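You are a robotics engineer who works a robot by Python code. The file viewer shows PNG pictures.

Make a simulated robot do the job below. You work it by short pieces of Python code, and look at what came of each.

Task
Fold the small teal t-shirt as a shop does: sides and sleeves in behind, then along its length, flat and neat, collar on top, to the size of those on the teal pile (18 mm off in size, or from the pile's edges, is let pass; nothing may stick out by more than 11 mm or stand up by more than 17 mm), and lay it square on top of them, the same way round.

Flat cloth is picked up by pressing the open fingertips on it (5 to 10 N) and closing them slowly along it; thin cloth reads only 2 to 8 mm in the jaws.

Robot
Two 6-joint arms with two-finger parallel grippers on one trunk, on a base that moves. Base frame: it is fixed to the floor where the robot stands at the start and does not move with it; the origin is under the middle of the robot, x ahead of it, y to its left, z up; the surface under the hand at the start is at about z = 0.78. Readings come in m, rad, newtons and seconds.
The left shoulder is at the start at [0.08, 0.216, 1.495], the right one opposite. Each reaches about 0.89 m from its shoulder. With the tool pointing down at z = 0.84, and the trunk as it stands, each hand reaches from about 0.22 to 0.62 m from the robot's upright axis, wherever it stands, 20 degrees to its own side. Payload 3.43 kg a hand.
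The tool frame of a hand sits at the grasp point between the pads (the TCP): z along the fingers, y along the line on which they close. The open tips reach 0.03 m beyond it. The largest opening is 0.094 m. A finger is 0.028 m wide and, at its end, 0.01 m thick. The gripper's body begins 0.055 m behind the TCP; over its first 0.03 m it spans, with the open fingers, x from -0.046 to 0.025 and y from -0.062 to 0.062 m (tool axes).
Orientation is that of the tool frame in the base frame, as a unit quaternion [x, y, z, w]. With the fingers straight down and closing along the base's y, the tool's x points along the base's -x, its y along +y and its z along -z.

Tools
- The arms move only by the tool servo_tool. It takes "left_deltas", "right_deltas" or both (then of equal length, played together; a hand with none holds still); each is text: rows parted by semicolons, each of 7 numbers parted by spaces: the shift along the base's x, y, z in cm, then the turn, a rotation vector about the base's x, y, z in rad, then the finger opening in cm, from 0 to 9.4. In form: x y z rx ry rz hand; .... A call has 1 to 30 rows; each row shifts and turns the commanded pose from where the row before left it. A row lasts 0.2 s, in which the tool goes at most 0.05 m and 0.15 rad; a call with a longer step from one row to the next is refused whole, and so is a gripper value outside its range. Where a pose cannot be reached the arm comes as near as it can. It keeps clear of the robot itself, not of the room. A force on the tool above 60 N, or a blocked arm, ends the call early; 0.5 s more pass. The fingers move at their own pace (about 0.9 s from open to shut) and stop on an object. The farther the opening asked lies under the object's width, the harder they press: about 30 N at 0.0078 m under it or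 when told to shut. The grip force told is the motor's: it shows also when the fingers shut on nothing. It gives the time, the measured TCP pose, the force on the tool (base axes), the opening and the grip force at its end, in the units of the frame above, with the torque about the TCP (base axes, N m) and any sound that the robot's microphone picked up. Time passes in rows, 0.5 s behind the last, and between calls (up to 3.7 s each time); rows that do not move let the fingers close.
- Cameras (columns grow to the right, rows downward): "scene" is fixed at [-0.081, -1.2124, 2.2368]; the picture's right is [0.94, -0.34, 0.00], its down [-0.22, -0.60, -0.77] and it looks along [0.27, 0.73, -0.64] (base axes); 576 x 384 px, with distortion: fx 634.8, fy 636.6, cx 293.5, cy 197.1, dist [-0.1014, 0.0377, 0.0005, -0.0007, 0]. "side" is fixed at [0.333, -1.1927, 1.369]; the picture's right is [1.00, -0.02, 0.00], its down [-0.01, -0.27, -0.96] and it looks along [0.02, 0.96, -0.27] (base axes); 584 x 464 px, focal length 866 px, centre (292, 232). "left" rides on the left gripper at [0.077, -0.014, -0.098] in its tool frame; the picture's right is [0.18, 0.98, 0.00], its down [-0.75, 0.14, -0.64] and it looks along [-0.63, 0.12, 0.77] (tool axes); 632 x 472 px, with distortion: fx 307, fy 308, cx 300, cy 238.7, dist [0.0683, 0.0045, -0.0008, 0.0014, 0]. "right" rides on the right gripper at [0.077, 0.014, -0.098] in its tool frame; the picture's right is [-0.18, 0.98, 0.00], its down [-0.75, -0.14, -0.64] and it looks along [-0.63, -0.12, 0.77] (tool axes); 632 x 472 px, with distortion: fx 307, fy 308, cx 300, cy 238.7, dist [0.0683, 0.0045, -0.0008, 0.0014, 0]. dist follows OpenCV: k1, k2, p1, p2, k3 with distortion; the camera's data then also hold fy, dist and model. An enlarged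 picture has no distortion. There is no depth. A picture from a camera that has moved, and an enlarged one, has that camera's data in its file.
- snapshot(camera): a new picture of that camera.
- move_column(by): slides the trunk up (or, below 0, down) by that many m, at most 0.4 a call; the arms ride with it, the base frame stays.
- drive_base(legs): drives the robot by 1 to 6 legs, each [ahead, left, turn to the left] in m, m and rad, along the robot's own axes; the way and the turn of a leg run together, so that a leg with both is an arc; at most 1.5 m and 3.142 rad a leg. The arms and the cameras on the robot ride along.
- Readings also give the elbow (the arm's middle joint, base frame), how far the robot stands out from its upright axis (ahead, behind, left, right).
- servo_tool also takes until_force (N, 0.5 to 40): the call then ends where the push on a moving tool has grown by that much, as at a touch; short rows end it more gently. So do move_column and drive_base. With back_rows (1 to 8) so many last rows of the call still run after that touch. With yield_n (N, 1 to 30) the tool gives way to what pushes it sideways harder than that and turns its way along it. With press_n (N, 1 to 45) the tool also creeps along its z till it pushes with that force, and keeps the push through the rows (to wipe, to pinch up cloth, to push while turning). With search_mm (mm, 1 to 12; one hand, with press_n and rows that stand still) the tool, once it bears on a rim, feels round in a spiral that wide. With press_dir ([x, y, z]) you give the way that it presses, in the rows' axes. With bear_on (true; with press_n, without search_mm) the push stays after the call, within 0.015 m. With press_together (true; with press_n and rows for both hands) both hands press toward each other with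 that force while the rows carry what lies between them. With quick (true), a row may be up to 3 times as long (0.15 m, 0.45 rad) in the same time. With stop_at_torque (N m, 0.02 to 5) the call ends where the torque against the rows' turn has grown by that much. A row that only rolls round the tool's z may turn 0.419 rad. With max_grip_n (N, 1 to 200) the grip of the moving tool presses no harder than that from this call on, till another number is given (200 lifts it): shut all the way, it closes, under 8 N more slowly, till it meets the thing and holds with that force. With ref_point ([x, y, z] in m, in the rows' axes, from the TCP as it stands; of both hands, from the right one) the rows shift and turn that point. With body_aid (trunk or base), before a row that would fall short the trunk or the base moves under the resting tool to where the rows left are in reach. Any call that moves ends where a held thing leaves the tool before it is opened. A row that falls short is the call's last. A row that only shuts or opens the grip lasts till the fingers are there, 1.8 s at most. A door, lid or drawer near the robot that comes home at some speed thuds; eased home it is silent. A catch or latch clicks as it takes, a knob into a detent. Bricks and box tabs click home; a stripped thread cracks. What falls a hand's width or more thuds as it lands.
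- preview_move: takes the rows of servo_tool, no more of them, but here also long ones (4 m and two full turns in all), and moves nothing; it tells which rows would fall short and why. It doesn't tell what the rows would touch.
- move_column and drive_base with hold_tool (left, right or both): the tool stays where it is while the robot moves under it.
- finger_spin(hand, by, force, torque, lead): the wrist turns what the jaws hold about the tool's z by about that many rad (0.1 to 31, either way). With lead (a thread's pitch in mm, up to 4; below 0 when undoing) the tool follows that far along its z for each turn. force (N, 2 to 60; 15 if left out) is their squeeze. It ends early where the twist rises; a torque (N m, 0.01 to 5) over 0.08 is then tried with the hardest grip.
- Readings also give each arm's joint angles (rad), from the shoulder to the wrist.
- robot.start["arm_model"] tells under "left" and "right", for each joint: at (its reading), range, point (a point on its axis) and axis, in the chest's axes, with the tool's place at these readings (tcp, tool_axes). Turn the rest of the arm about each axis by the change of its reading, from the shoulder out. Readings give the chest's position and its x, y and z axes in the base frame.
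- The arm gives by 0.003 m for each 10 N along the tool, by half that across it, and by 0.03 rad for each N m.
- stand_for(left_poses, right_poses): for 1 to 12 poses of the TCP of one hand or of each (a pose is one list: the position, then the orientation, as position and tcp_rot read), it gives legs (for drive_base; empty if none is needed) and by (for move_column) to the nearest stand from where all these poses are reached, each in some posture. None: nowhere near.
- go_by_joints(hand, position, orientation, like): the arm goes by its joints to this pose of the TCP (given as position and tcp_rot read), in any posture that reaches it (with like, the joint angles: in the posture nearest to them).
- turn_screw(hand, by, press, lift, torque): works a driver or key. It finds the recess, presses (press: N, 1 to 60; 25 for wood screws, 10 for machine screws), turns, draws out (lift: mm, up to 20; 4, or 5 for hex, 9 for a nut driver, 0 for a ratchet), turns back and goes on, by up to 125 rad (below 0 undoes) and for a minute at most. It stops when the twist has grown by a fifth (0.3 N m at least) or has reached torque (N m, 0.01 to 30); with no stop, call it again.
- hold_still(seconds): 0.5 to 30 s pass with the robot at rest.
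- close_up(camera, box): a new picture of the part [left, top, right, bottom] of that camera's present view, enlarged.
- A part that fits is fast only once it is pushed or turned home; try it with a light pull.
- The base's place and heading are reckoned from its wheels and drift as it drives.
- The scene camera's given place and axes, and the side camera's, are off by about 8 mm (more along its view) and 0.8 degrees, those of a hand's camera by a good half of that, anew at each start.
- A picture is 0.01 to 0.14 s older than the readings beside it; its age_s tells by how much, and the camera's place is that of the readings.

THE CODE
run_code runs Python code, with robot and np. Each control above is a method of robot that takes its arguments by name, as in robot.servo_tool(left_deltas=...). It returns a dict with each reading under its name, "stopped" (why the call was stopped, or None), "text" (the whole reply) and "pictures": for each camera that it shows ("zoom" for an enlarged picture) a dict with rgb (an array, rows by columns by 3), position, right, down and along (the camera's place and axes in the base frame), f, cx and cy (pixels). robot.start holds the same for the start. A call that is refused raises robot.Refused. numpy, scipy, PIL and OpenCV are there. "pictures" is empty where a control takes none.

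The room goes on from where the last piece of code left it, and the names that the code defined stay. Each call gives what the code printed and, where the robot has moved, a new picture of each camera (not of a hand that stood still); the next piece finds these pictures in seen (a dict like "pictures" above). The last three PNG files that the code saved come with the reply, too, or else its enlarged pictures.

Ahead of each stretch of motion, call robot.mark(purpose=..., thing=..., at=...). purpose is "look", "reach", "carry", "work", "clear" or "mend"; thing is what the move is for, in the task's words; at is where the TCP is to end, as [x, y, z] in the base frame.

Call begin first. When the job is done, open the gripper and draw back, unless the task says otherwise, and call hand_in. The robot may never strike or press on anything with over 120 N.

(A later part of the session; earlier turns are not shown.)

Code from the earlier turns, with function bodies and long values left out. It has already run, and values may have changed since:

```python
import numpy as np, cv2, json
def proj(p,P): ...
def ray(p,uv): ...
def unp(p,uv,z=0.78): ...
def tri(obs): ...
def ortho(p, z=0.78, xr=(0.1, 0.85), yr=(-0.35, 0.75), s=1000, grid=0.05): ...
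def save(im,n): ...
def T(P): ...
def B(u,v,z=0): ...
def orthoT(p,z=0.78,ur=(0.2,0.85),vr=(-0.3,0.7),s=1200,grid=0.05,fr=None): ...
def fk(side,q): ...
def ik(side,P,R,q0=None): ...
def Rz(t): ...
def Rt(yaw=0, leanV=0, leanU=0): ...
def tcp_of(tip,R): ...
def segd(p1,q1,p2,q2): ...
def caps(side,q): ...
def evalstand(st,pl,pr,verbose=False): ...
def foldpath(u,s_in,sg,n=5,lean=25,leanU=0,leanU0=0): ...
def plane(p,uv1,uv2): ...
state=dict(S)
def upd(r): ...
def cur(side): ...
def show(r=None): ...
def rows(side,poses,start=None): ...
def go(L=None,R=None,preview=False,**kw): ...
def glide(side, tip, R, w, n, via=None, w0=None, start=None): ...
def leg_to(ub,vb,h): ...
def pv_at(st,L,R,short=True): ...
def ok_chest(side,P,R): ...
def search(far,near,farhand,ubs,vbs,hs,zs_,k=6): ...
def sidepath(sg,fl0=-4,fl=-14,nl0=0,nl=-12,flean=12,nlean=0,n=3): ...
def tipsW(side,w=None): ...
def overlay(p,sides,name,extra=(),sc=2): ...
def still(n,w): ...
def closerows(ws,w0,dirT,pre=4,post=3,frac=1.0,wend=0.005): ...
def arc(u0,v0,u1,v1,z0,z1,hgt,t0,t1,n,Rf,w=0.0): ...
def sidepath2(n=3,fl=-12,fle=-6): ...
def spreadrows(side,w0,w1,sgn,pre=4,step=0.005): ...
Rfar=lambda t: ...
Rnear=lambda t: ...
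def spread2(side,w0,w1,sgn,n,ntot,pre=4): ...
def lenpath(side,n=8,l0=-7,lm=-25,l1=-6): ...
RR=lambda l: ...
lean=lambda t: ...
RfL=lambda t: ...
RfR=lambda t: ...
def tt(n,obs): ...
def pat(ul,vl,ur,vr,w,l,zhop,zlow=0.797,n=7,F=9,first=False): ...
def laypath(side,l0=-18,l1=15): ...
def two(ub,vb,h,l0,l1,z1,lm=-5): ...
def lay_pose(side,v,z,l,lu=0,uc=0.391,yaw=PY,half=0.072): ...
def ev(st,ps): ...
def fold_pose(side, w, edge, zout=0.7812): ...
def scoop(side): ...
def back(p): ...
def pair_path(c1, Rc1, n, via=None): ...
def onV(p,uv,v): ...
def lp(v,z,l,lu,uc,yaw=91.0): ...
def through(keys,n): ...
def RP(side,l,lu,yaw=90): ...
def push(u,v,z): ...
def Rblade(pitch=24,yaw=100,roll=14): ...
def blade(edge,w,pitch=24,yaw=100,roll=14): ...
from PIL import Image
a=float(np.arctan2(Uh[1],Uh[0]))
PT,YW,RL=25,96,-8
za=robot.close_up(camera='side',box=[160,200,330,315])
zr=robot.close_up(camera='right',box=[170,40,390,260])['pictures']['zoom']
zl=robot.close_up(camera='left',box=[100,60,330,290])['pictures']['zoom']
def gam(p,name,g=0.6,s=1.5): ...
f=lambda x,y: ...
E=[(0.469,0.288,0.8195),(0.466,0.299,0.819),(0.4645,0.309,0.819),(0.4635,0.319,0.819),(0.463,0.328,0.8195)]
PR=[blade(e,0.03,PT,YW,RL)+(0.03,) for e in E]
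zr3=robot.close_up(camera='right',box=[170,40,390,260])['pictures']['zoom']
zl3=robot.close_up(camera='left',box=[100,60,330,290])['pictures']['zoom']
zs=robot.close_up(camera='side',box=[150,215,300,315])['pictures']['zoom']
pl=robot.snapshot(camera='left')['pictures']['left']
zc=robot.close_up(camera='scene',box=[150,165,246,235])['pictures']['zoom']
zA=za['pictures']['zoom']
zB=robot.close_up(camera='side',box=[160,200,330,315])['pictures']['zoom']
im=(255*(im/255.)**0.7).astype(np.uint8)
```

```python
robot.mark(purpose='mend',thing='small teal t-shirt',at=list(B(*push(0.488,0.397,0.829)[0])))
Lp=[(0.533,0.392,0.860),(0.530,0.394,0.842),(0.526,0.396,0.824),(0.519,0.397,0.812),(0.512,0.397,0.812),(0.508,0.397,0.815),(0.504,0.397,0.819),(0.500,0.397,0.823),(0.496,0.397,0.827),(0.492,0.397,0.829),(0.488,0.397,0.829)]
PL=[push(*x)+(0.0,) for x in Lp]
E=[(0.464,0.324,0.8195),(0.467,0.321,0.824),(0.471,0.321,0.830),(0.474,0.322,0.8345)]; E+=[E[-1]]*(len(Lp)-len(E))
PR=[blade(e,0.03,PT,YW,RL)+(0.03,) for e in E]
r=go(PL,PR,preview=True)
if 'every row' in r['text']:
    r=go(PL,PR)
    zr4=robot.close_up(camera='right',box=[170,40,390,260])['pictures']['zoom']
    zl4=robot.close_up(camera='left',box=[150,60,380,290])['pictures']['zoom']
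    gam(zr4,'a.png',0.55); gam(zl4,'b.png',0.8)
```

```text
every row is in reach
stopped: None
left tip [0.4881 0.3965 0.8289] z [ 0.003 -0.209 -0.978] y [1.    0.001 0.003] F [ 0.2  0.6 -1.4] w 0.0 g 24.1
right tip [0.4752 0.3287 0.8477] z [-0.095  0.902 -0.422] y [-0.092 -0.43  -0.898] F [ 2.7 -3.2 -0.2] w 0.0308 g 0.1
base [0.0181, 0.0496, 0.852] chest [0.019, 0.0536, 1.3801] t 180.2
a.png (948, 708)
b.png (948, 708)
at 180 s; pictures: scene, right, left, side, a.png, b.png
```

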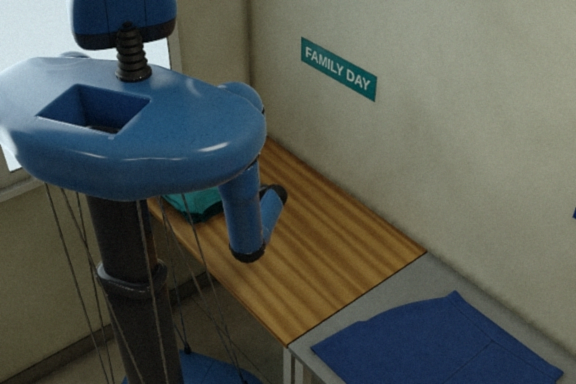

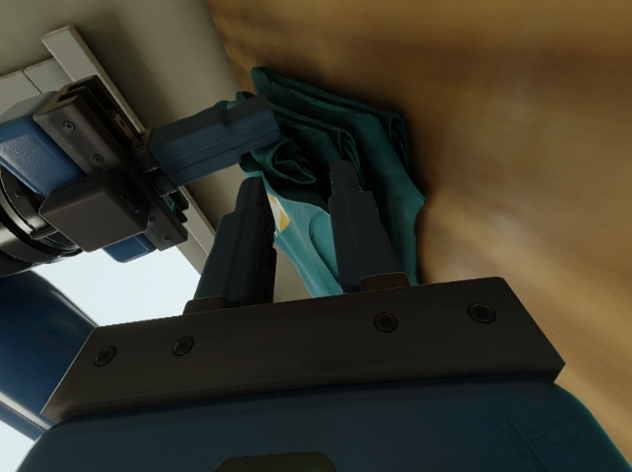

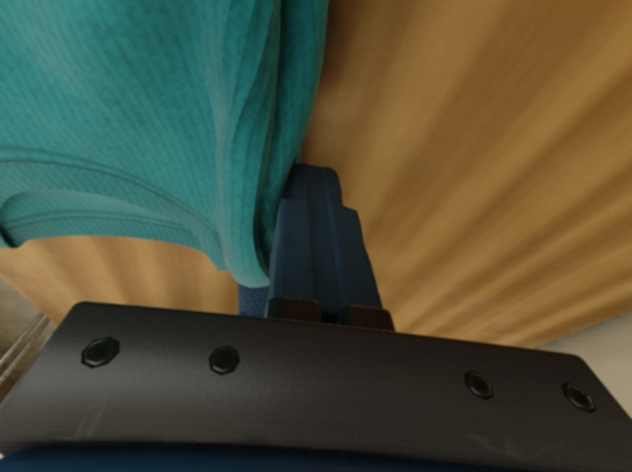

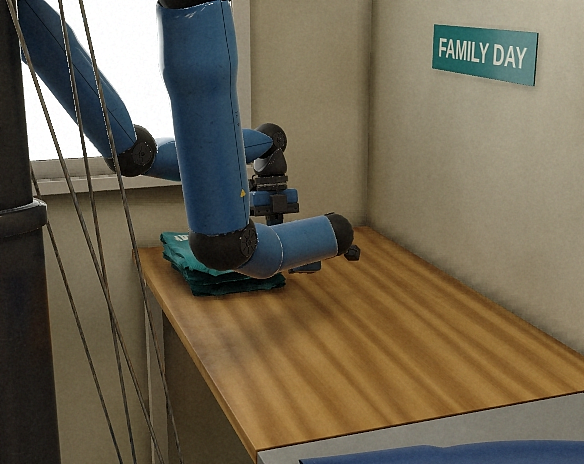

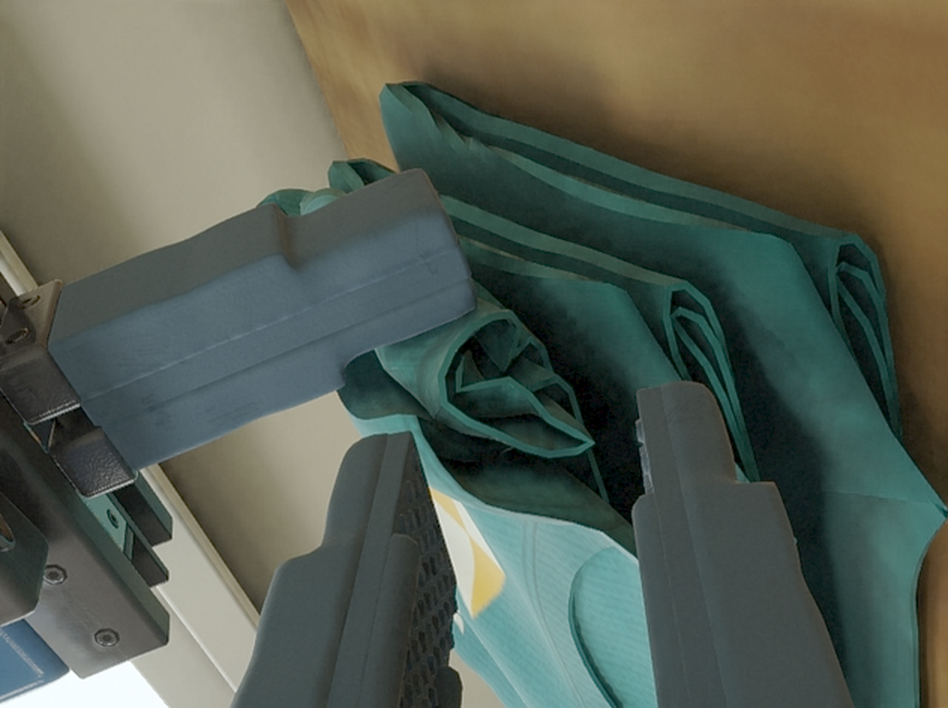

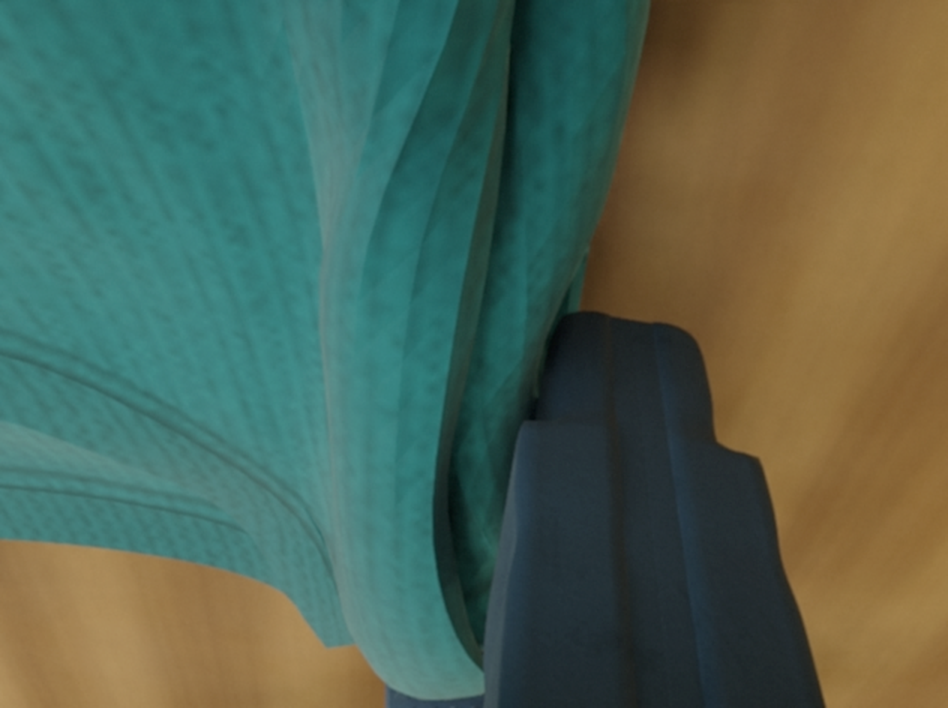

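```python
zr5=robot.close_up(camera='right',box=[225,115,345,235])['pictures']['zoom']
gam(zr5,'a.png',0.5,2)
v=dict(zr); v['position']=zr['position']+B(-0.0012,0.0197,0)
tt('flap end (before push)',[(v,f(470,388)),(zr3,f(537,438))])
tt('nose (before push)',[(v,f(385,157)),(zr3,f(437,167))])
tt('flap end stuck?',[(zr3,f(535,438)),(zr4,f(593,445))])
tt('pile up nose',[(zr3,f(607,272)),(zr4,f(683,281))])
tt('pile low nose',[(zr3,f(787,220)),(zr4,f(850,232))])
tt('pile low tip',[(zr3,f(899,525)),(zr4,f(947,515))])
tt('pile up shoulder',[(zr3,f(545,285)),(zr4,f(627,288))])
for vv in (0.35,0.36,0.37): print(vv,'end',onV(zr4,f(593,445),vv).round(4),'top',onV(zr4,f(445,390),vv).round(4),'under',onV(zr4,f(510,380),vv).round(4),'bottom',onV(zr4,f(570,385),vv).round(4),onV(zr4,f(605,495),vv).round(4))
```

```text
a.png (1264, 944)
flap end (before push) [0.4704 0.3362 0.8304] [0.0003 0.0003]
nose (before push) [0.501  0.3634 0.8238] [0.0006 0.0006]
flap end stuck? [0.4323 0.3913 0.8158] [0.001 0.001]
pile up nose [0.4818 0.3485 0.8088] [0. 0.]
pile low nose [0.481  0.3391 0.7836] [0.0002 0.0002]
pile low tip [0.4346 0.3183 0.7829] [0. 0.]
pile up shoulder [0.4841 0.3499 0.818 ] [0.0004 0.0004]
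0.35 end [0.461  0.35   0.8307] top [0.4834 0.35   0.8513] under [0.4797 0.35   0.8409] bottom [0.4737 0.35   0.8316] [0.4501 0.35   0.8312]
0.36 end [0.4538 0.36   0.8272] top [0.4778 0.36   0.8493] under [0.4738 0.36   0.8382] bottom [0.4674 0.36   0.8281] [0.4421 0.36   0.8277]
0.37 end [0.4466 0.37   0.8237] top [0.4722 0.37   0.8472] under [0.4679 0.37   0.8354] bottom [0.4611 0.37   0.8247] [0.4341 0.37   0.8243]
at 180 s; pictures: a.png
```

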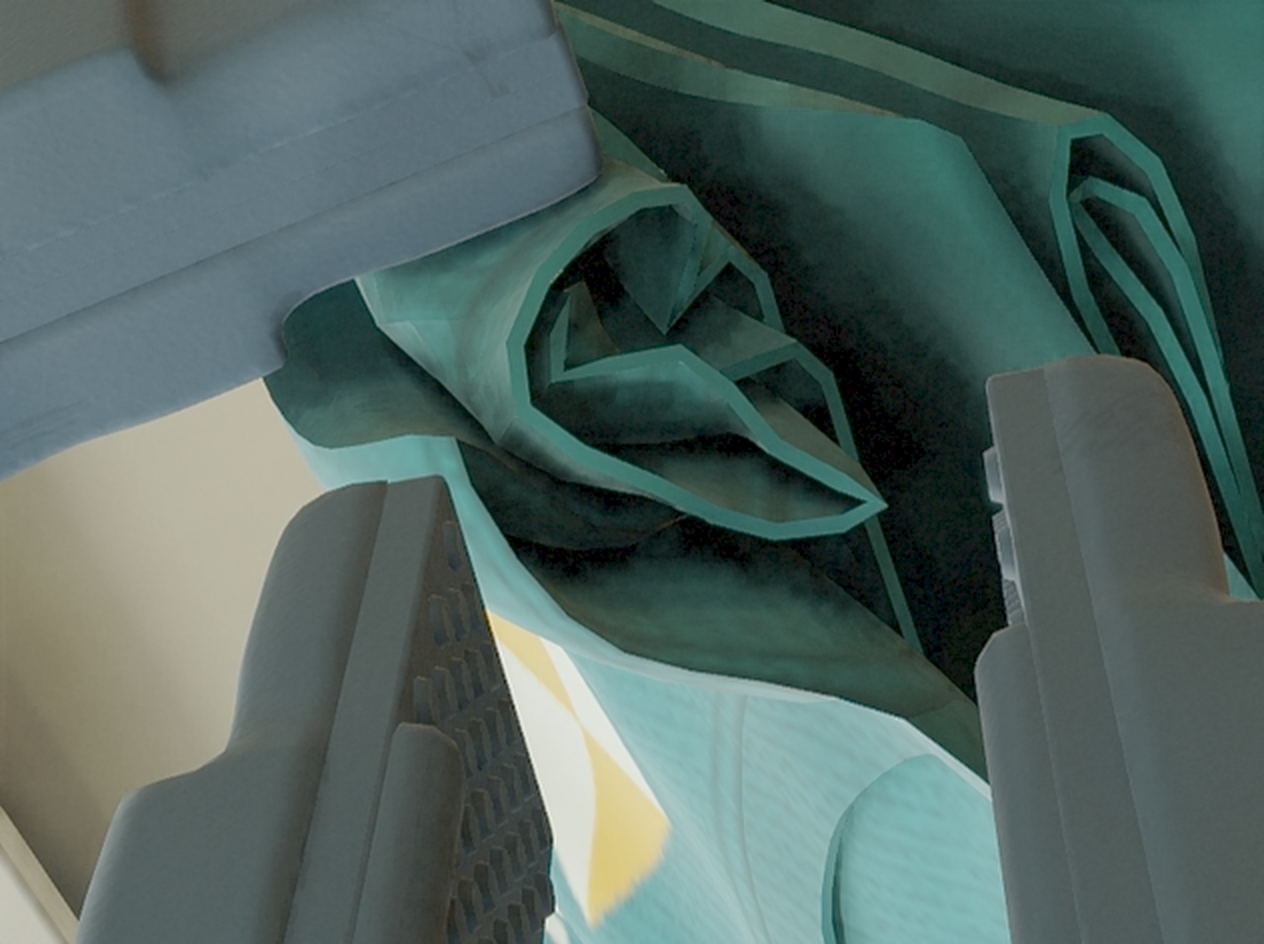

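```python
zl5=robot.close_up(camera='left',box=[170,190,330,330])['pictures']['zoom']
gam(zl5,'a.png',0.7,1.5)
g=lambda x,y:(x/2,y/2)
for n,px in dict(corner=(455,440),e1=(520,560),e2=(620,650),e3=(830,692),e4=(900,717),e5=(988,790)).items():
    print(n)
    for vv in (0.33,0.34,0.35,0.36):
        P=onV(zr5,g(*px),vv); print('   ',P.round(4),(proj(zl5,B(*P))*1.5).round(0))
```

```text
a.png (948, 708)
corner
    [0.4931 0.33   0.8603] [641. 629.]
    [0.4874 0.34   0.8587] [603. 572.]
    [0.4816 0.35   0.8571] [562. 509.]
    [0.4759 0.36   0.8555] [516. 441.]
e1
    [0.4843 0.33   0.8596] [565. 615.]
    [0.4778 0.34   0.8579] [517. 555.]
    [0.4714 0.35   0.8563] [465. 491.]
    [0.4649 0.36   0.8546] [408. 420.]
e2
    [0.4754 0.33   0.8561] [491. 578.]
    [0.4682 0.34   0.8542] [434. 514.]
    [0.461  0.35   0.8522] [371. 445.]
    [0.4538 0.36   0.8503] [303. 369.]
e3
    [0.4647 0.33   0.8445] [413. 478.]
    [0.4566 0.34   0.8416] [349. 404.]
    [0.4485 0.35   0.8386] [278. 324.]
    [0.4404 0.36   0.8357] [202. 238.]
e4
    [0.46   0.33   0.8405] [379. 444.]
    [0.4515 0.34   0.8372] [311. 367.]
    [0.4431 0.35   0.834 ] [237. 284.]
    [0.4346 0.36   0.8307] [158. 194.]
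e5
    [0.4505 0.33   0.836 ] [306. 402.]
    [0.4412 0.34   0.8324] [229. 321.]
    [0.4319 0.35   0.8288] [147. 233.]
    [0.4227 0.36   0.8251] [ 58. 138.]
at 180 s; pictures: a.png
```

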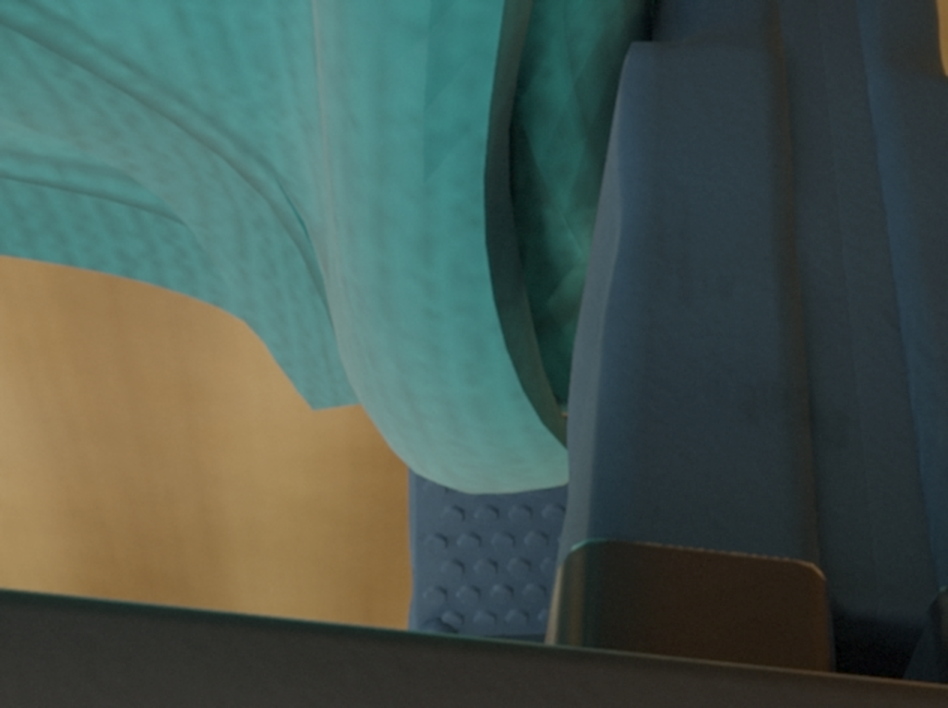

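```python
E=[((0.473,0.331,0.8348),0.03),((0.472,0.341,0.835),0.03),((0.471,0.349,0.8355),0.03),((0.467,0.351,0.842),0.03),((0.463,0.352,0.851),0.027),((0.461,0.355,0.861),0.02),((0.460,0.360,0.869),0.013),((0.460,0.364,0.876),0.008),((0.460,0.366,0.881),0.008)]
PR=[blade(e,w,PT,YW,RL)+(w,) for e,w in E]
robot.mark(purpose='mend',thing='small teal t-shirt',at=list(B(*PR[-1][0])))
r=go(None,PR,preview=True)
if 'every row' in r['text']:
    r=go(None,PR,until_force=10)
    zr6=robot.close_up(camera='right',box=[230,60,450,280])['pictures']['zoom']
    zl6=robot.close_up(camera='left',box=[130,90,380,340])['pictures']['zoom']
    gam(zr6,'a.png',0.55); gam(zl6,'b.png',0.8)
```

```text
every row is in reach
stopped: None
left tip [0.4885 0.3966 0.829 ] z [ 0.003 -0.209 -0.978] y [1.    0.001 0.003] F [ 0.3  0.6 -1.3] w 0.0 g 22.9
right tip [0.461  0.3679 0.8848] z [-0.092  0.901 -0.423] y [-0.107 -0.432 -0.896] F [ 2.5 -3.5 -1.2] w 0.0076 g 0.0
base [0.0181, 0.0496, 0.852] chest [0.0191, 0.0536, 1.3801] t 183.4
a.png (948, 708)
b.png (948, 708)
at 183 s; pictures: scene, right, side, a.png, b.png
```

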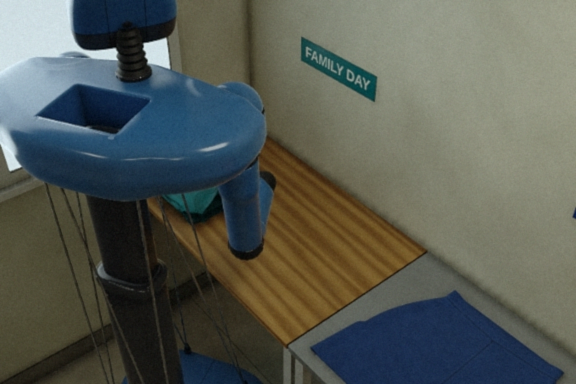

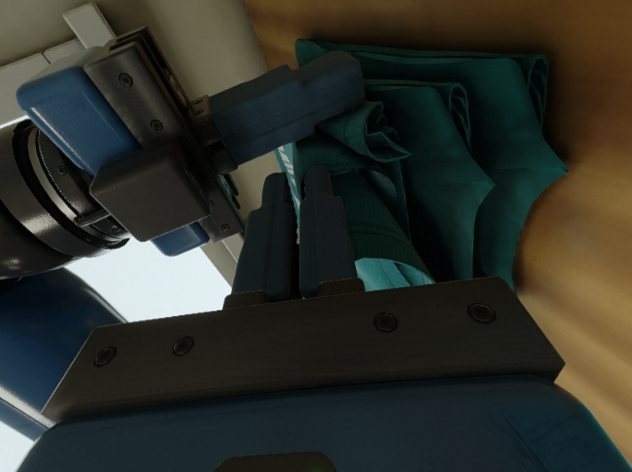

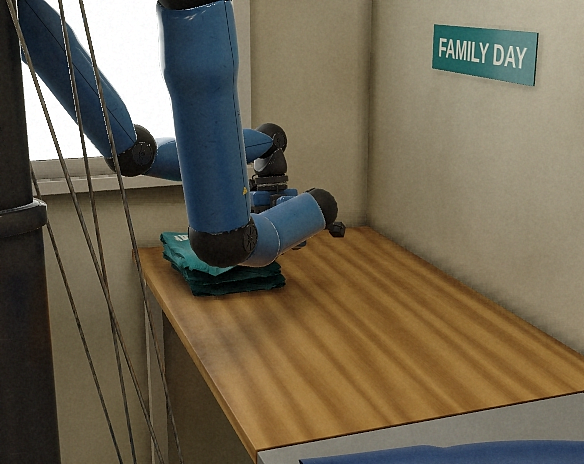

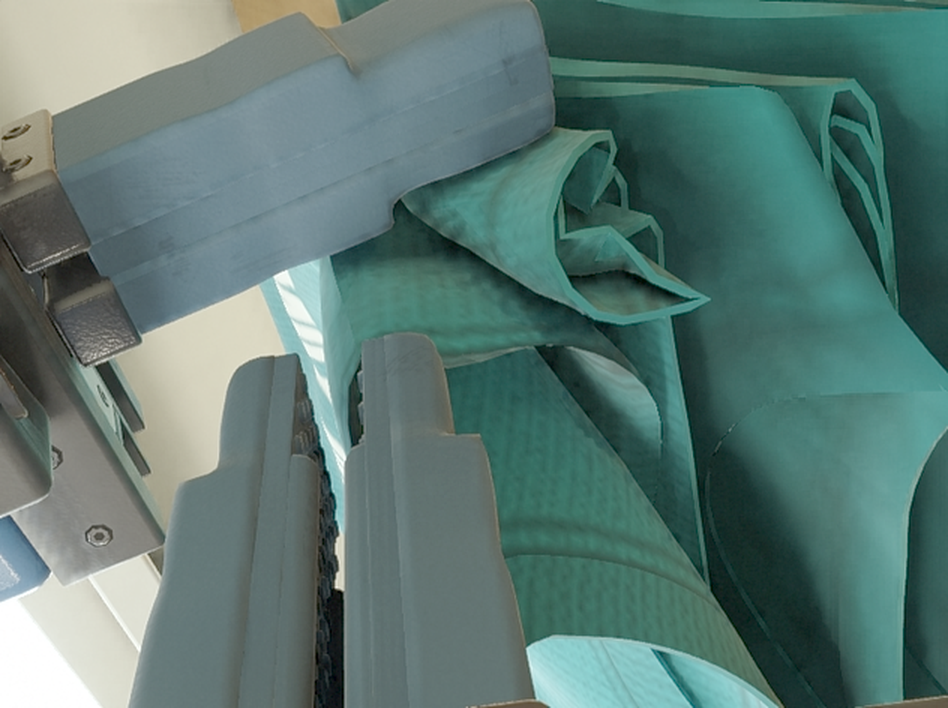

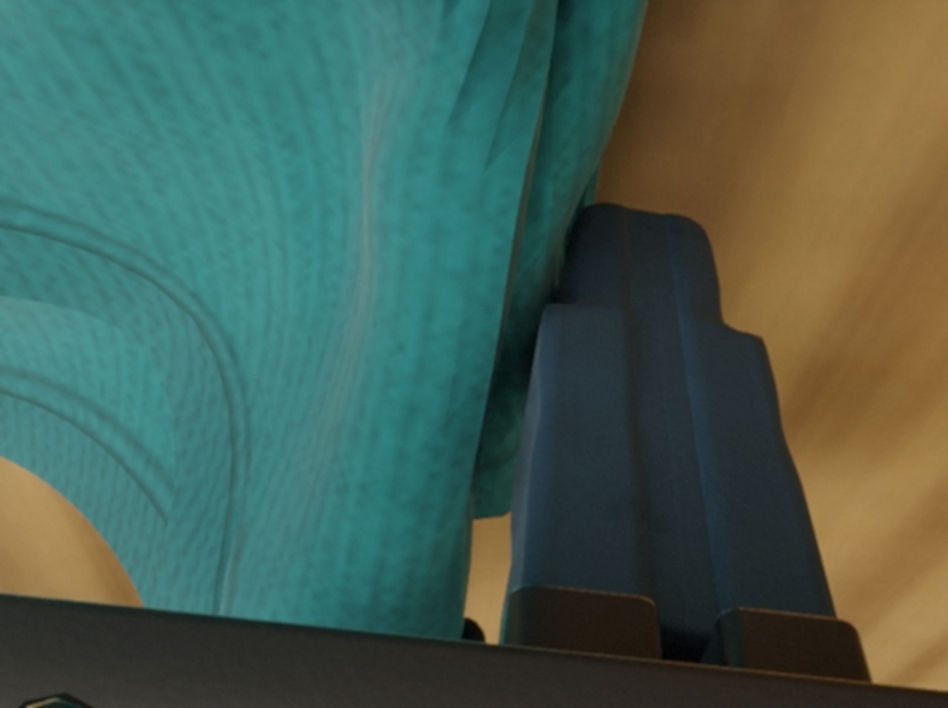

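```python
tt('flap corner',[(zr5,g(885,505)),(zr6,f(709,299))])
tt('flap outer 1',[(zr5,g(775,537)),(zr6,f(615,322))])
tt('inner kink',[(zr5,g(682,350)),(zr6,f(605,228))])
tt('inner 2',[(zr5,g(553,380)),(zr6,f(560,237))])
tt('nose bottom',[(zr5,g(682,187)),(zr6,f(610,132))])
tt('bottom hem 1',[(zr5,g(797,341)),(zr6,f(651,215))])
tt('bottom hem 2',[(zr5,g(830,372)),(zr6,f(663,235))])
tt('pile nose',[(zr4,f(683,281)),(zr6,f(848,79))])
for z in (0.825,0.828): print(T(unp(zr6,f(690,480),z)).round(4),T(unp(zr6,f(705,580),z)).round(4))
zr7=robot.close_up(camera='right',box=[270,110,420,260])['pictures']['zoom']; gam(zr7,'a.png',0.5,2)
zr8=robot.close_up(camera='right',box=[255,130,335,230])['pictures']['zoom']; gam(zr8,'b.png',0.5,1.5)
zc=robot.close_up(camera='scene',box=[150,165,246,235])['pictures']['zoom']; gam(zc,'c.png',0.7)
```

```text
flap corner [0.4545 0.3583 0.8274] [0.0005 0.0005]
flap outer 1 [0.4423 0.3795 0.8303] [0.0001 0.0001]
inner kink [0.4657 0.3724 0.8347] [0.0008 0.0008]
inner 2 [0.4721 0.3663 0.8462] [0.0008 0.0008]
nose bottom [0.4769 0.3756 0.8297] [0. 0.]
bottom hem 1 [0.4619 0.3737 0.8252] [0. 0.]
bottom hem 2 [0.4577 0.3737 0.8233] [0.0002 0.0002]
pile nose [0.4782 0.355  0.8055] [0.0001 0.0001]
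[0.4079 0.3692 0.825 ] [0.3813 0.3667 0.825 ]
[0.4124 0.3652 0.828 ] [0.3867 0.3628 0.828 ]
a.png (1264, 944)
b.png (948, 708)
c.png (864, 576)
at 183 s; pictures: a.png, b.png, c.png
```

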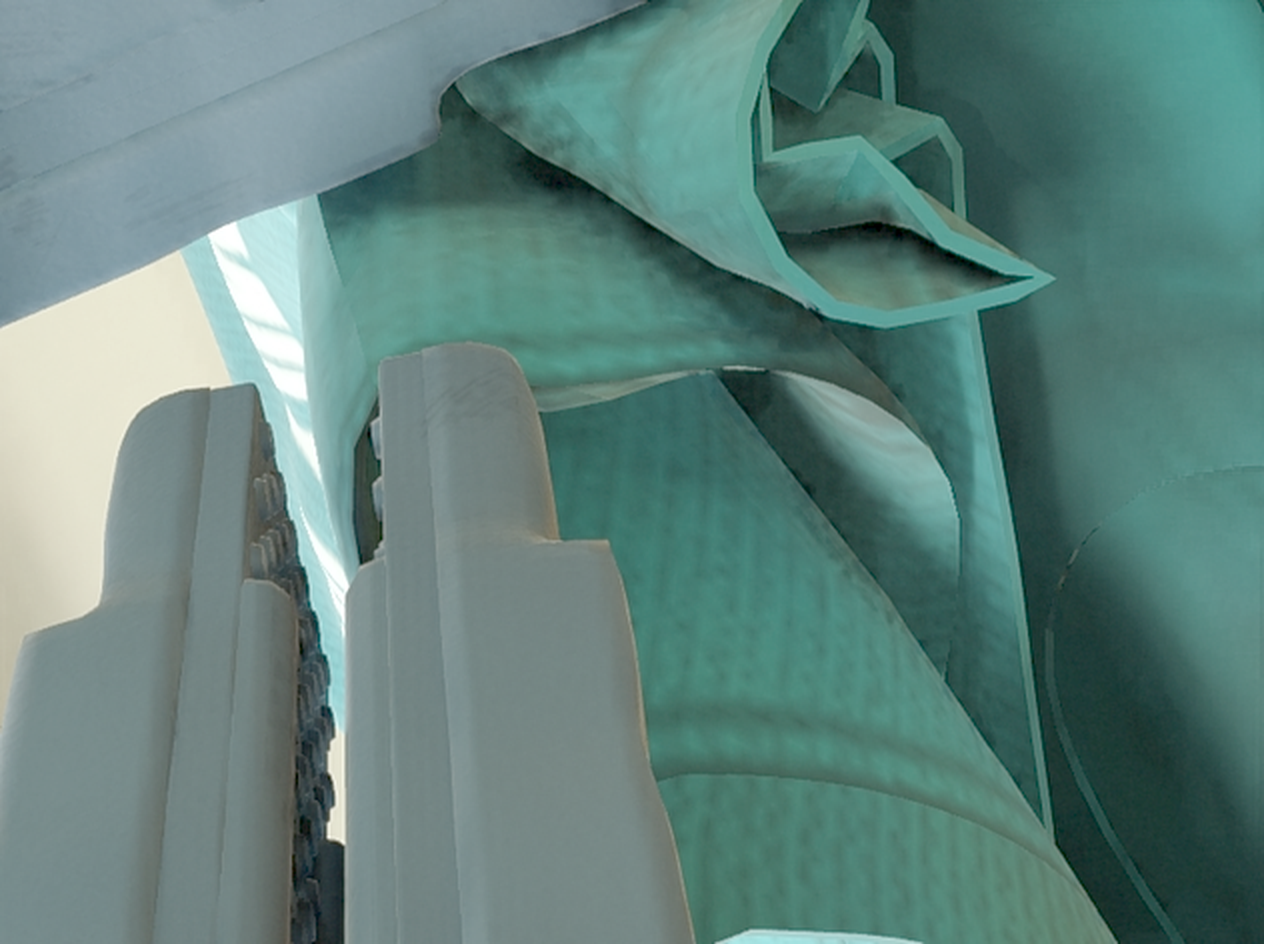

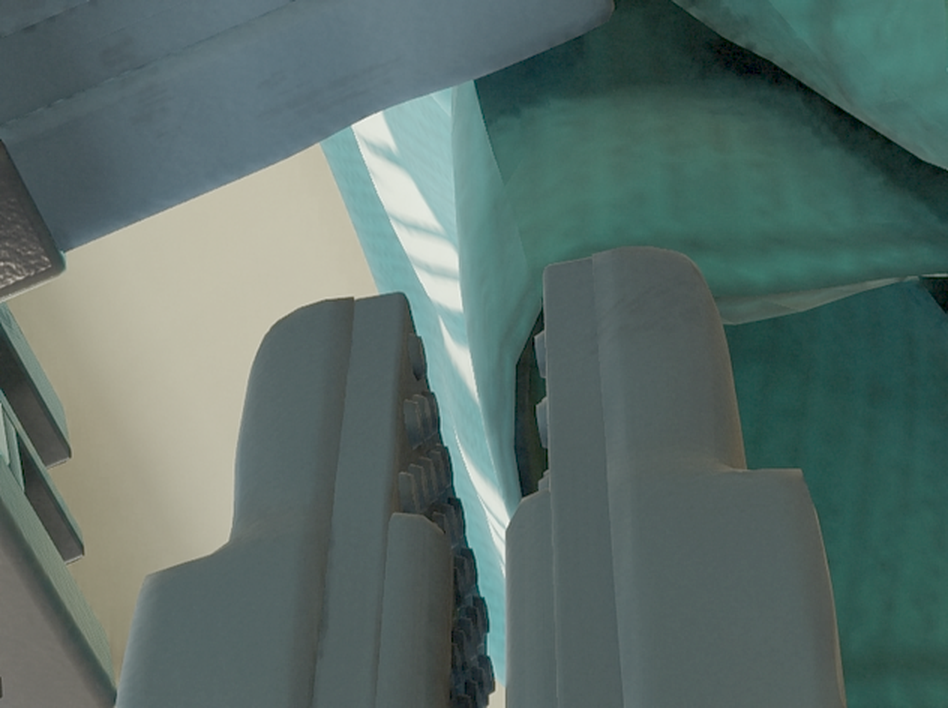

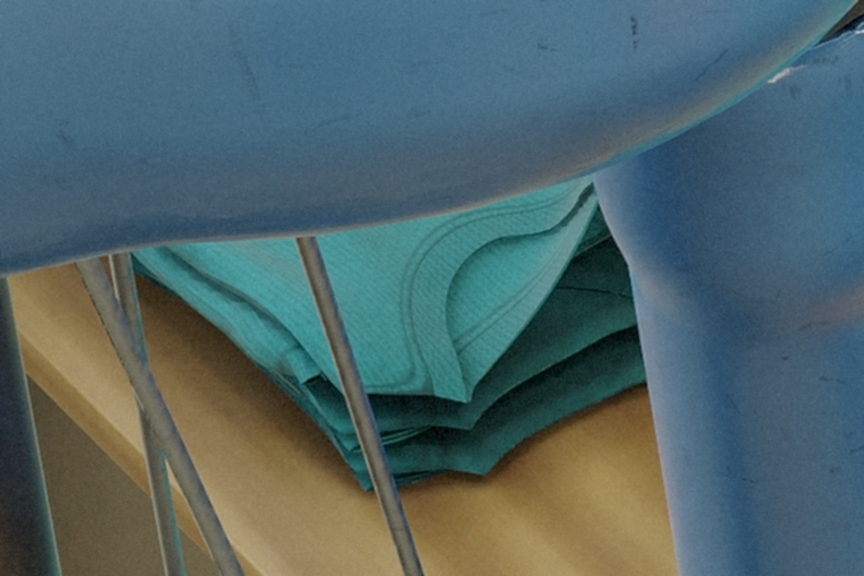

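```python
for n,px in dict(a=(540,410),b=(720,370),c=(800,378),d=(900,425),e=(955,500),f=(955,600),sil1=(460,88),sil2=(600,190),sil3=(720,270),sil4=(815,310),out1=(880,325),out2=(755,210),out3=(745,120)).items():
    print(n,[tuple(onV(zr7,g(*px),vv).round(3)[[0,2]].tolist()) for vv in (0.365,0.38,0.395,0.41)])
print(T(unp(zr7,g(955,520),0.828)).round(3),T(unp(zr7,g(945,680),0.828)).round(3))
print(state['left_joint angles'],state['right_joint angles'],T(state['left_elbow']),T(state['right_elbow']))
pl=robot.snapshot(camera='left')['pictures']['left']; gam(pl,'b.png',0.8)
pr=robot.snapshot(camera='right')['pictures']['right']; gam(pr,'a.png',0.6,2)
```

```text
a [(0.462, 0.869), (0.451, 0.863), (0.44, 0.857), (0.429, 0.851)]
b [(0.457, 0.854), (0.445, 0.846), (0.434, 0.837), (0.422, 0.829)]
c [(0.452, 0.847), (0.44, 0.838), (0.428, 0.829), (0.416, 0.82)]
d [(0.443, 0.838), (0.429, 0.828), (0.416, 0.818), (0.402, 0.808)]
e [(0.432, 0.833), (0.417, 0.823), (0.402, 0.812), (0.387, 0.802)]
f [(0.42, 0.834), (0.404, 0.824), (0.388, 0.813), (0.372, 0.803)]
sil1 [(0.488, 0.868), (0.48, 0.862), (0.473, 0.856), (0.465, 0.85)]
sil2 [(0.476, 0.86), (0.467, 0.853), (0.458, 0.846), (0.449, 0.839)]
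sil3 [(0.465, 0.852), (0.455, 0.844), (0.444, 0.836), (0.434, 0.827)]
sil4 [(0.457, 0.844), (0.446, 0.835), (0.434, 0.826), (0.423, 0.817)]
out1 [(0.453, 0.839), (0.441, 0.829), (0.429, 0.819), (0.417, 0.809)]
out2 [(0.468, 0.848), (0.458, 0.84), (0.448, 0.831), (0.438, 0.822)]
out3 [(0.476, 0.848), (0.466, 0.839), (0.457, 0.83), (0.448, 0.822)]
[0.421 0.373 0.828] [0.397 0.377 0.828]
[-0.187, 0.489, 0.0, 1.14, 0.201, -1.695, -1.892] [-0.234, 0.051, 0.0, 1.524, 1.035, -0.986, -2.67] [0.1869 0.3391 1.078 ] [ 0.2531 -0.063   1.02  ]
b.png (948, 708)
a.png (1264, 944)
at 183 s; pictures: b.png, a.png
```

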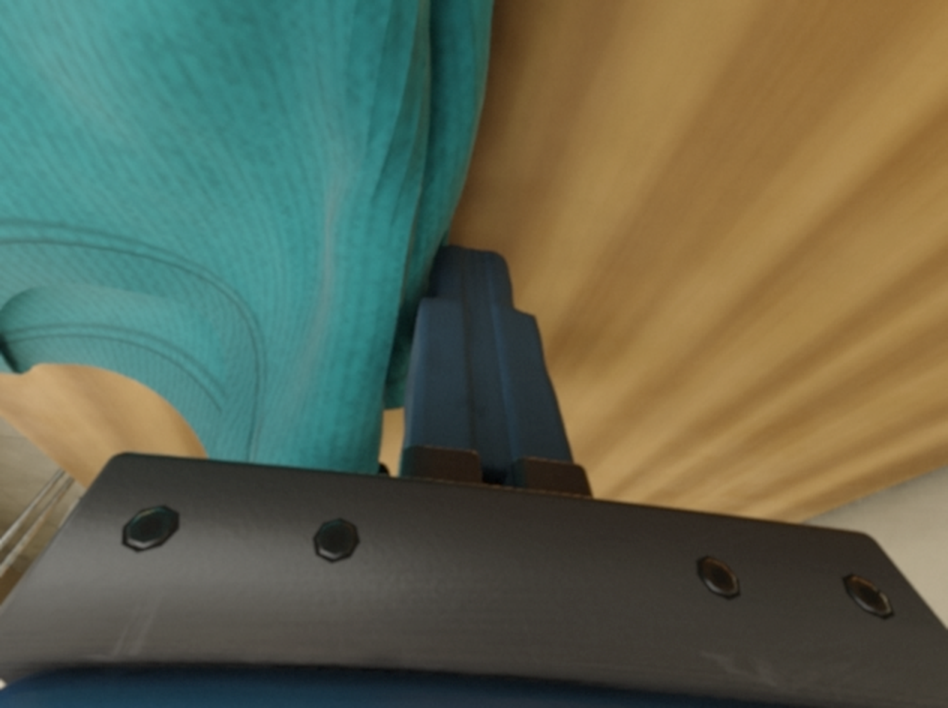

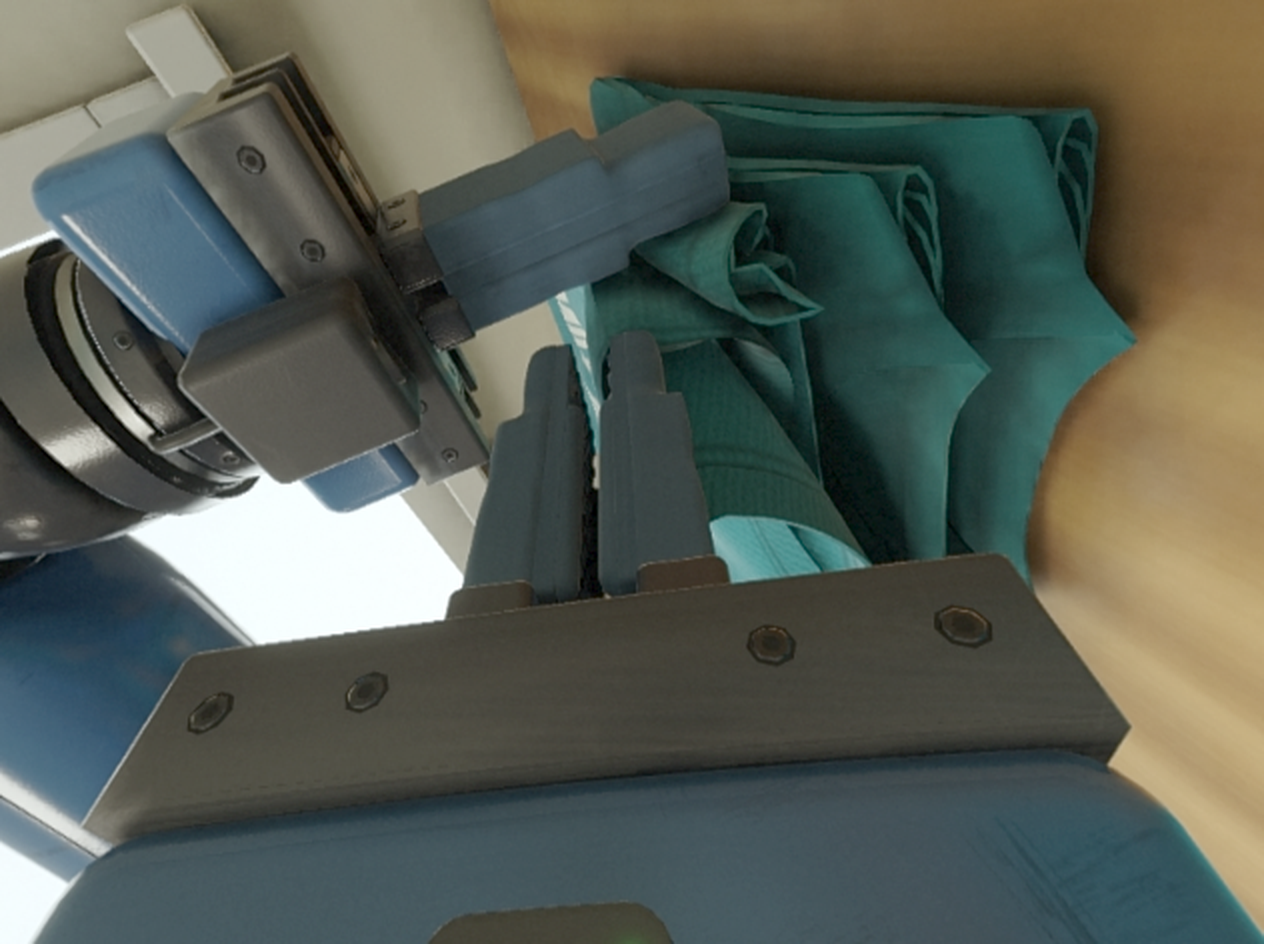

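```python
E=[((0.460,0.367,0.884),0.0),((0.460,0.367,0.884),0.0),((0.455,0.3675,0.888),0.0),((0.449,0.368,0.893),0.0),((0.443,0.3685,0.897),0.0),((0.437,0.369,0.900),0.0)]
PR=[blade(e,w,PT,YW,RL)+(w,) for e,w in E]
robot.mark(purpose='mend',thing='small teal t-shirt',at=list(B(*PR[-1][0])))
r=go(None,PR,preview=True)
if 'every row' in r['text']:
    r=go(None,PR,until_force=10)
    zr9=robot.close_up(camera='right',box=[230,20,470,260])['pictures']['zoom']
    zl9=robot.close_up(camera='left',box=[130,90,380,340])['pictures']['zoom']
    gam(zr9,'a.png',0.55); gam(zl9,'b.png',0.8)
```

```text
every row is in reach
stopped: None
left tip [0.4884 0.3965 0.829 ] z [ 0.003 -0.209 -0.978] y [1.    0.001 0.003] F [ 0.4  0.8 -1.3] w 0.0 g 23.2
right tip [0.4365 0.3693 0.9001] z [-0.095  0.902 -0.422] y [-0.092 -0.43  -0.898] F [ 1.2 -3.4  0.2] w 0.002 g 30.2
base [0.0181, 0.0496, 0.852] chest [0.019, 0.0536, 1.3801] t 185.5
a.png (948, 708)
b.png (948, 708)
at 186 s; pictures: scene, right, side, a.png, b.png
```

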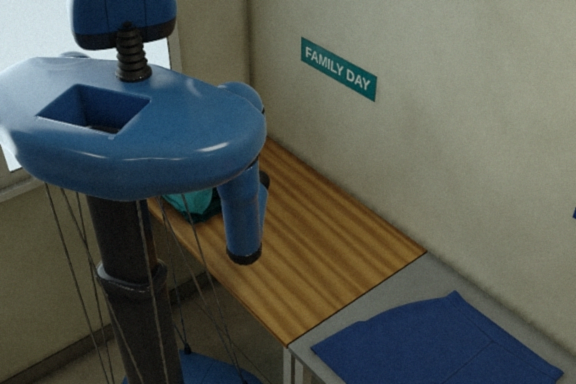

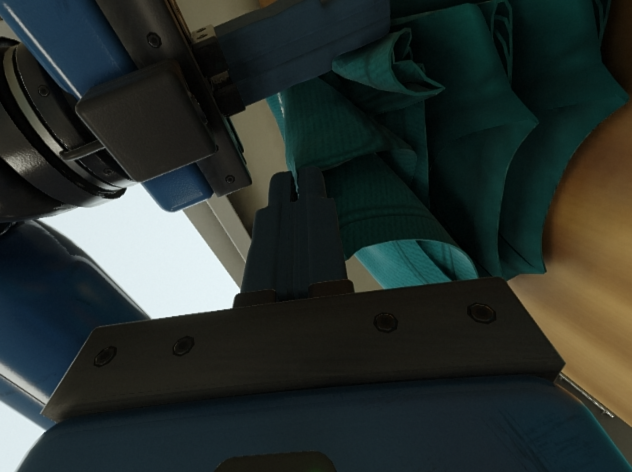

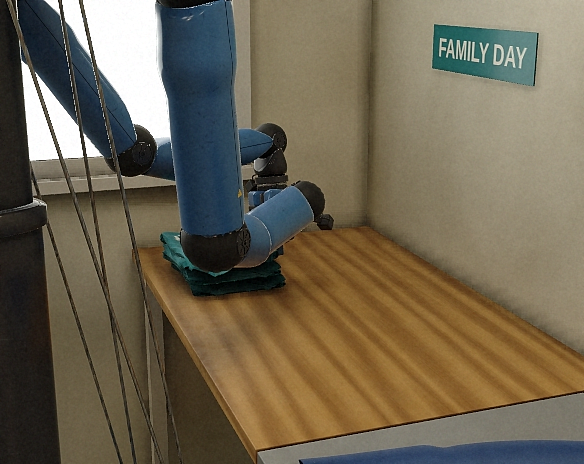

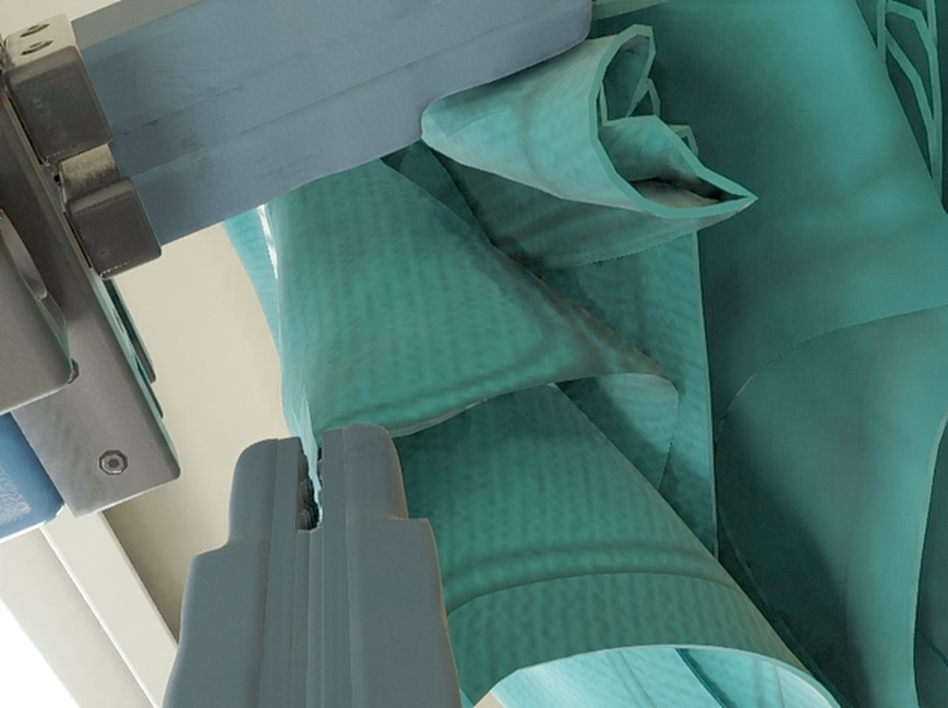

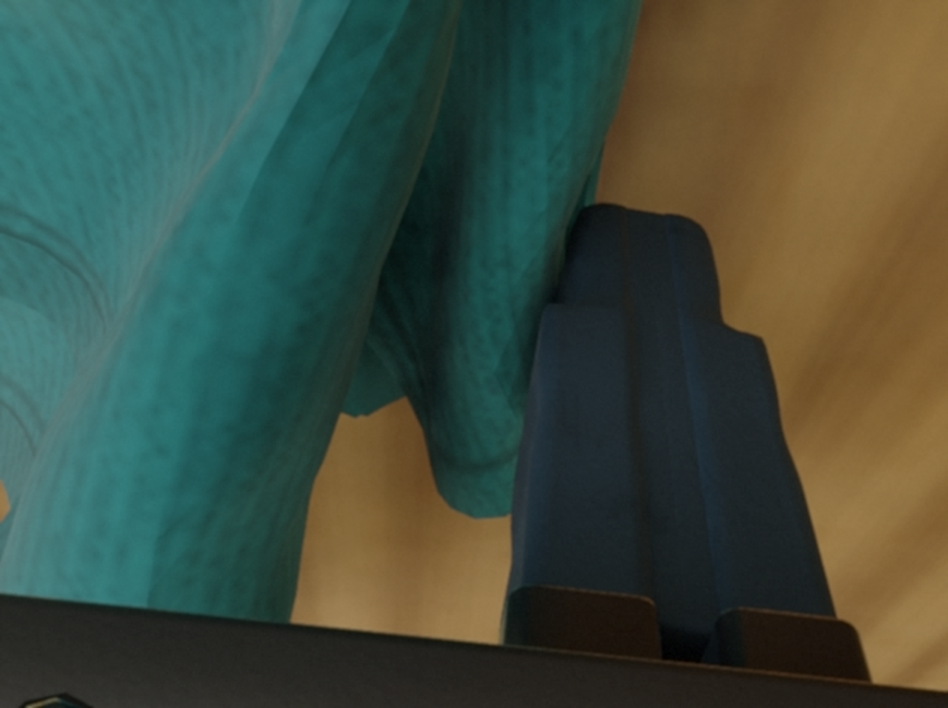

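```python
tt('flap corner',[(zr9,f(755,199)),(zr6,f(709,299))])
tt('flap outer 1',[(zr9,f(668,216)),(zr6,f(615,322))])
for px in [(700,228),(620,255),(540,272),(470,215)]: print('free edge',T(unp(zr9,f(*px),0.8265)).round(4))
for px in [(678,390),(665,480)]: print('sleeve touch',T(unp(zr9,f(*px),0.828)).round(4))
tt('ridge hem top',[(zr9,f(600,130)),(zl9,f(478,516))])
for z in (0.845,0.85):
    print(z,[T(unp(zl9,f(*px),z)).round(3).tolist() for px in [(478,516),(490,400),(500,300),(520,200),(540,100),(560,10)]])
for z in (0.87,0.885,0.9):
    print('topfold',z,[T(unp(zl9,f(*px),z)).round(3).tolist() for px in [(295,620),(340,410),(385,250),(430,100)]])
def ikq(side,P,R,zc=1.38):
    x,y,th=state['robot x, y, heading']; o=T(state['chest position']); o[2]=zc; Rb=Rz(th-a)
    q,e=ik(side,Rb.T@(np.array(P)-o),Rb.T@R,np.array(state[side+'_joint angles'])); return q.round(2),round(e,4)
for zc in (1.38,1.43,1.48):
    for lv in (12,5):
        for lu in (0,15,25,32):
            R=Rt(-90,lv,lu); print(zc,lv,lu,ikq('left',tcp_of((0.445,0.39,0.85),R),R,zc))
    print('right',ikq('right',*cur('right'),zc),ikq('right',*blade((0.47,0.33,0.84),0.02,PT,YW,RL),zc))
```

```text
flap corner [0.4582 0.3532 0.8314] [0.0001 0.0001]
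flap outer 1 [0.4628 0.3529 0.8471] [0.0005 0.0005]
free edge [0.4479 0.3694 0.8265]
free edge [0.4378 0.3899 0.8265]
free edge [0.4269 0.4168 0.8265]
free edge [0.4332 0.4422 0.8265]
sleeve touch [0.4167 0.3734 0.828 ]
sleeve touch [0.3932 0.3778 0.828 ]
ridge hem top [0.4751 0.3585 0.8521] [0.0003 0.0003]
0.845 [[0.475, 0.347, 0.845], [0.475, 0.384, 0.845], [0.474, 0.407, 0.845], [0.475, 0.425, 0.845], [0.476, 0.439, 0.845], [0.476, 0.45, 0.845]]
0.85 [[0.475, 0.355, 0.85], [0.475, 0.39, 0.85], [0.474, 0.412, 0.85], [0.475, 0.429, 0.85], [0.476, 0.443, 0.85], [0.476, 0.453, 0.85]]
topfold 0.87 [[0.446, 0.346, 0.87], [0.457, 0.409, 0.87], [0.463, 0.436, 0.87], [0.467, 0.453, 0.87]]
topfold 0.885 [[0.453, 0.38, 0.885], [0.461, 0.429, 0.885], [0.465, 0.45, 0.885], [0.468, 0.463, 0.885]]
topfold 0.9 [[0.459, 0.414, 0.9], [0.465, 0.449, 0.9], [0.468, 0.464, 0.9], [0.47, 0.473, 0.9]]
1.38 12 0 (array([-0.17,  0.36,  0.  ,  1.41,  0.2 , -1.84, -1.88]), 0.0)
1.38 12 15 (array([-0.21,  0.54,  0.  ,  1.1 ,  0.12, -1.95, -1.89]), 0.0)
1.38 12 25 (array([-0.24,  0.69,  0.  ,  0.78,  0.06, -1.95, -1.9 ]), 0.0)
1.38 12 32 (array([-0.26,  0.94,  0.  ,  0.25,  0.03, -1.78, -1.91]), 0.0)
1.38 5 0 (array([-0.23,  0.33,  0.  ,  1.46,  0.09, -1.82, -1.85]), 0.0)
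1.38 5 15 (array([-0.26,  0.51,  0.  ,  1.16,  0.01, -1.94, -1.84]), 0.0)
1.38 5 25 (array([-0.28,  0.66,  0.  ,  0.86, -0.03, -1.96, -1.84]), 0.0)
1.38 5 32 (array([-0.29,  0.82,  0.  ,  0.51, -0.05, -1.89, -1.83]), 0.0)
right (array([-0.28,  0.  ,  0.  ,  1.63,  0.99, -0.97, -2.6 ]), 0.0) (array([-0.15,  0.03,  0.  ,  1.43,  1.12, -1.01, -2.85]), 0.0)
1.43 12 0 (array([-0.17,  0.36,  0.  ,  1.26,  0.2 , -1.68, -1.91]), 0.0)
1.43 12 15 (array([-0.21,  0.56,  0.  ,  0.9 ,  0.11, -1.77, -1.91]), 0.0)
1.43 12 25 (array([-0.24,  0.84,  0.  ,  0.34,  0.06, -1.65, -1.92]), 0.0)
1.43 12 32 (array([-0.26,  0.89,  0.  ,  0.22,  0.03, -1.64, -1.91]), 0.018)
1.43 5 0 (array([-0.23,  0.33,  0.  ,  1.31,  0.08, -1.67, -1.86]), 0.0)
1.43 5 15 (array([-0.26,  0.53,  0.  ,  0.97,  0.01, -1.77, -1.85]), 0.0)
1.43 5 25 (array([-0.28,  0.74,  0.  ,  0.54, -0.03, -1.73, -1.83]), 0.0)
1.43 5 32 (array([-0.29,  0.89,  0.  ,  0.22, -0.05, -1.63, -1.82]), 0.0131)
right (array([-0.28,  0.02,  0.  ,  1.44,  1.09, -0.89, -2.77]), 0.0) (array([-0.15,  0.07,  0.  ,  1.24,  1.2 , -0.94, -3.  ]), 0.0038)
1.48 12 0 (array([-0.17,  0.38,  0.  ,  1.06,  0.2 , -1.52, -1.95]), 0.0)
1.48 12 15 (array([-0.21,  0.66,  0.  ,  0.56,  0.11, -1.53, -1.94]), 0.0)
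1.48 12 25 (array([-0.24,  0.83,  0.  ,  0.22,  0.06, -1.46, -1.92]), 0.0192)
1.48 12 32 (array([-0.26,  0.83,  0.  ,  0.22,  0.03, -1.51, -1.91]), 0.0379)
1.48 5 0 (array([-0.23,  0.35,  0.  ,  1.12,  0.08, -1.5 , -1.88]), 0.0)
1.48 5 15 (array([-0.26,  0.6 ,  0.  ,  0.68,  0.01, -1.56, -1.85]), 0.0)
1.48 5 25 (array([-0.28,  0.83,  0.  ,  0.22, -0.03, -1.44, -1.83]), 0.0138)
1.48 5 32 (array([-0.29,  0.83,  0.  ,  0.22, -0.05, -1.5 , -1.82]), 0.033)
right (array([-0.28,  0.07,  0.  ,  1.23,  1.23, -0.82, -2.98]), 0.0) (array([-0.18,  0.11,  0.  ,  1.1 ,  1.18, -0.86, -3.  ]), 0.0245)
at 186 s; pictures: none, as the robot has not moved
```

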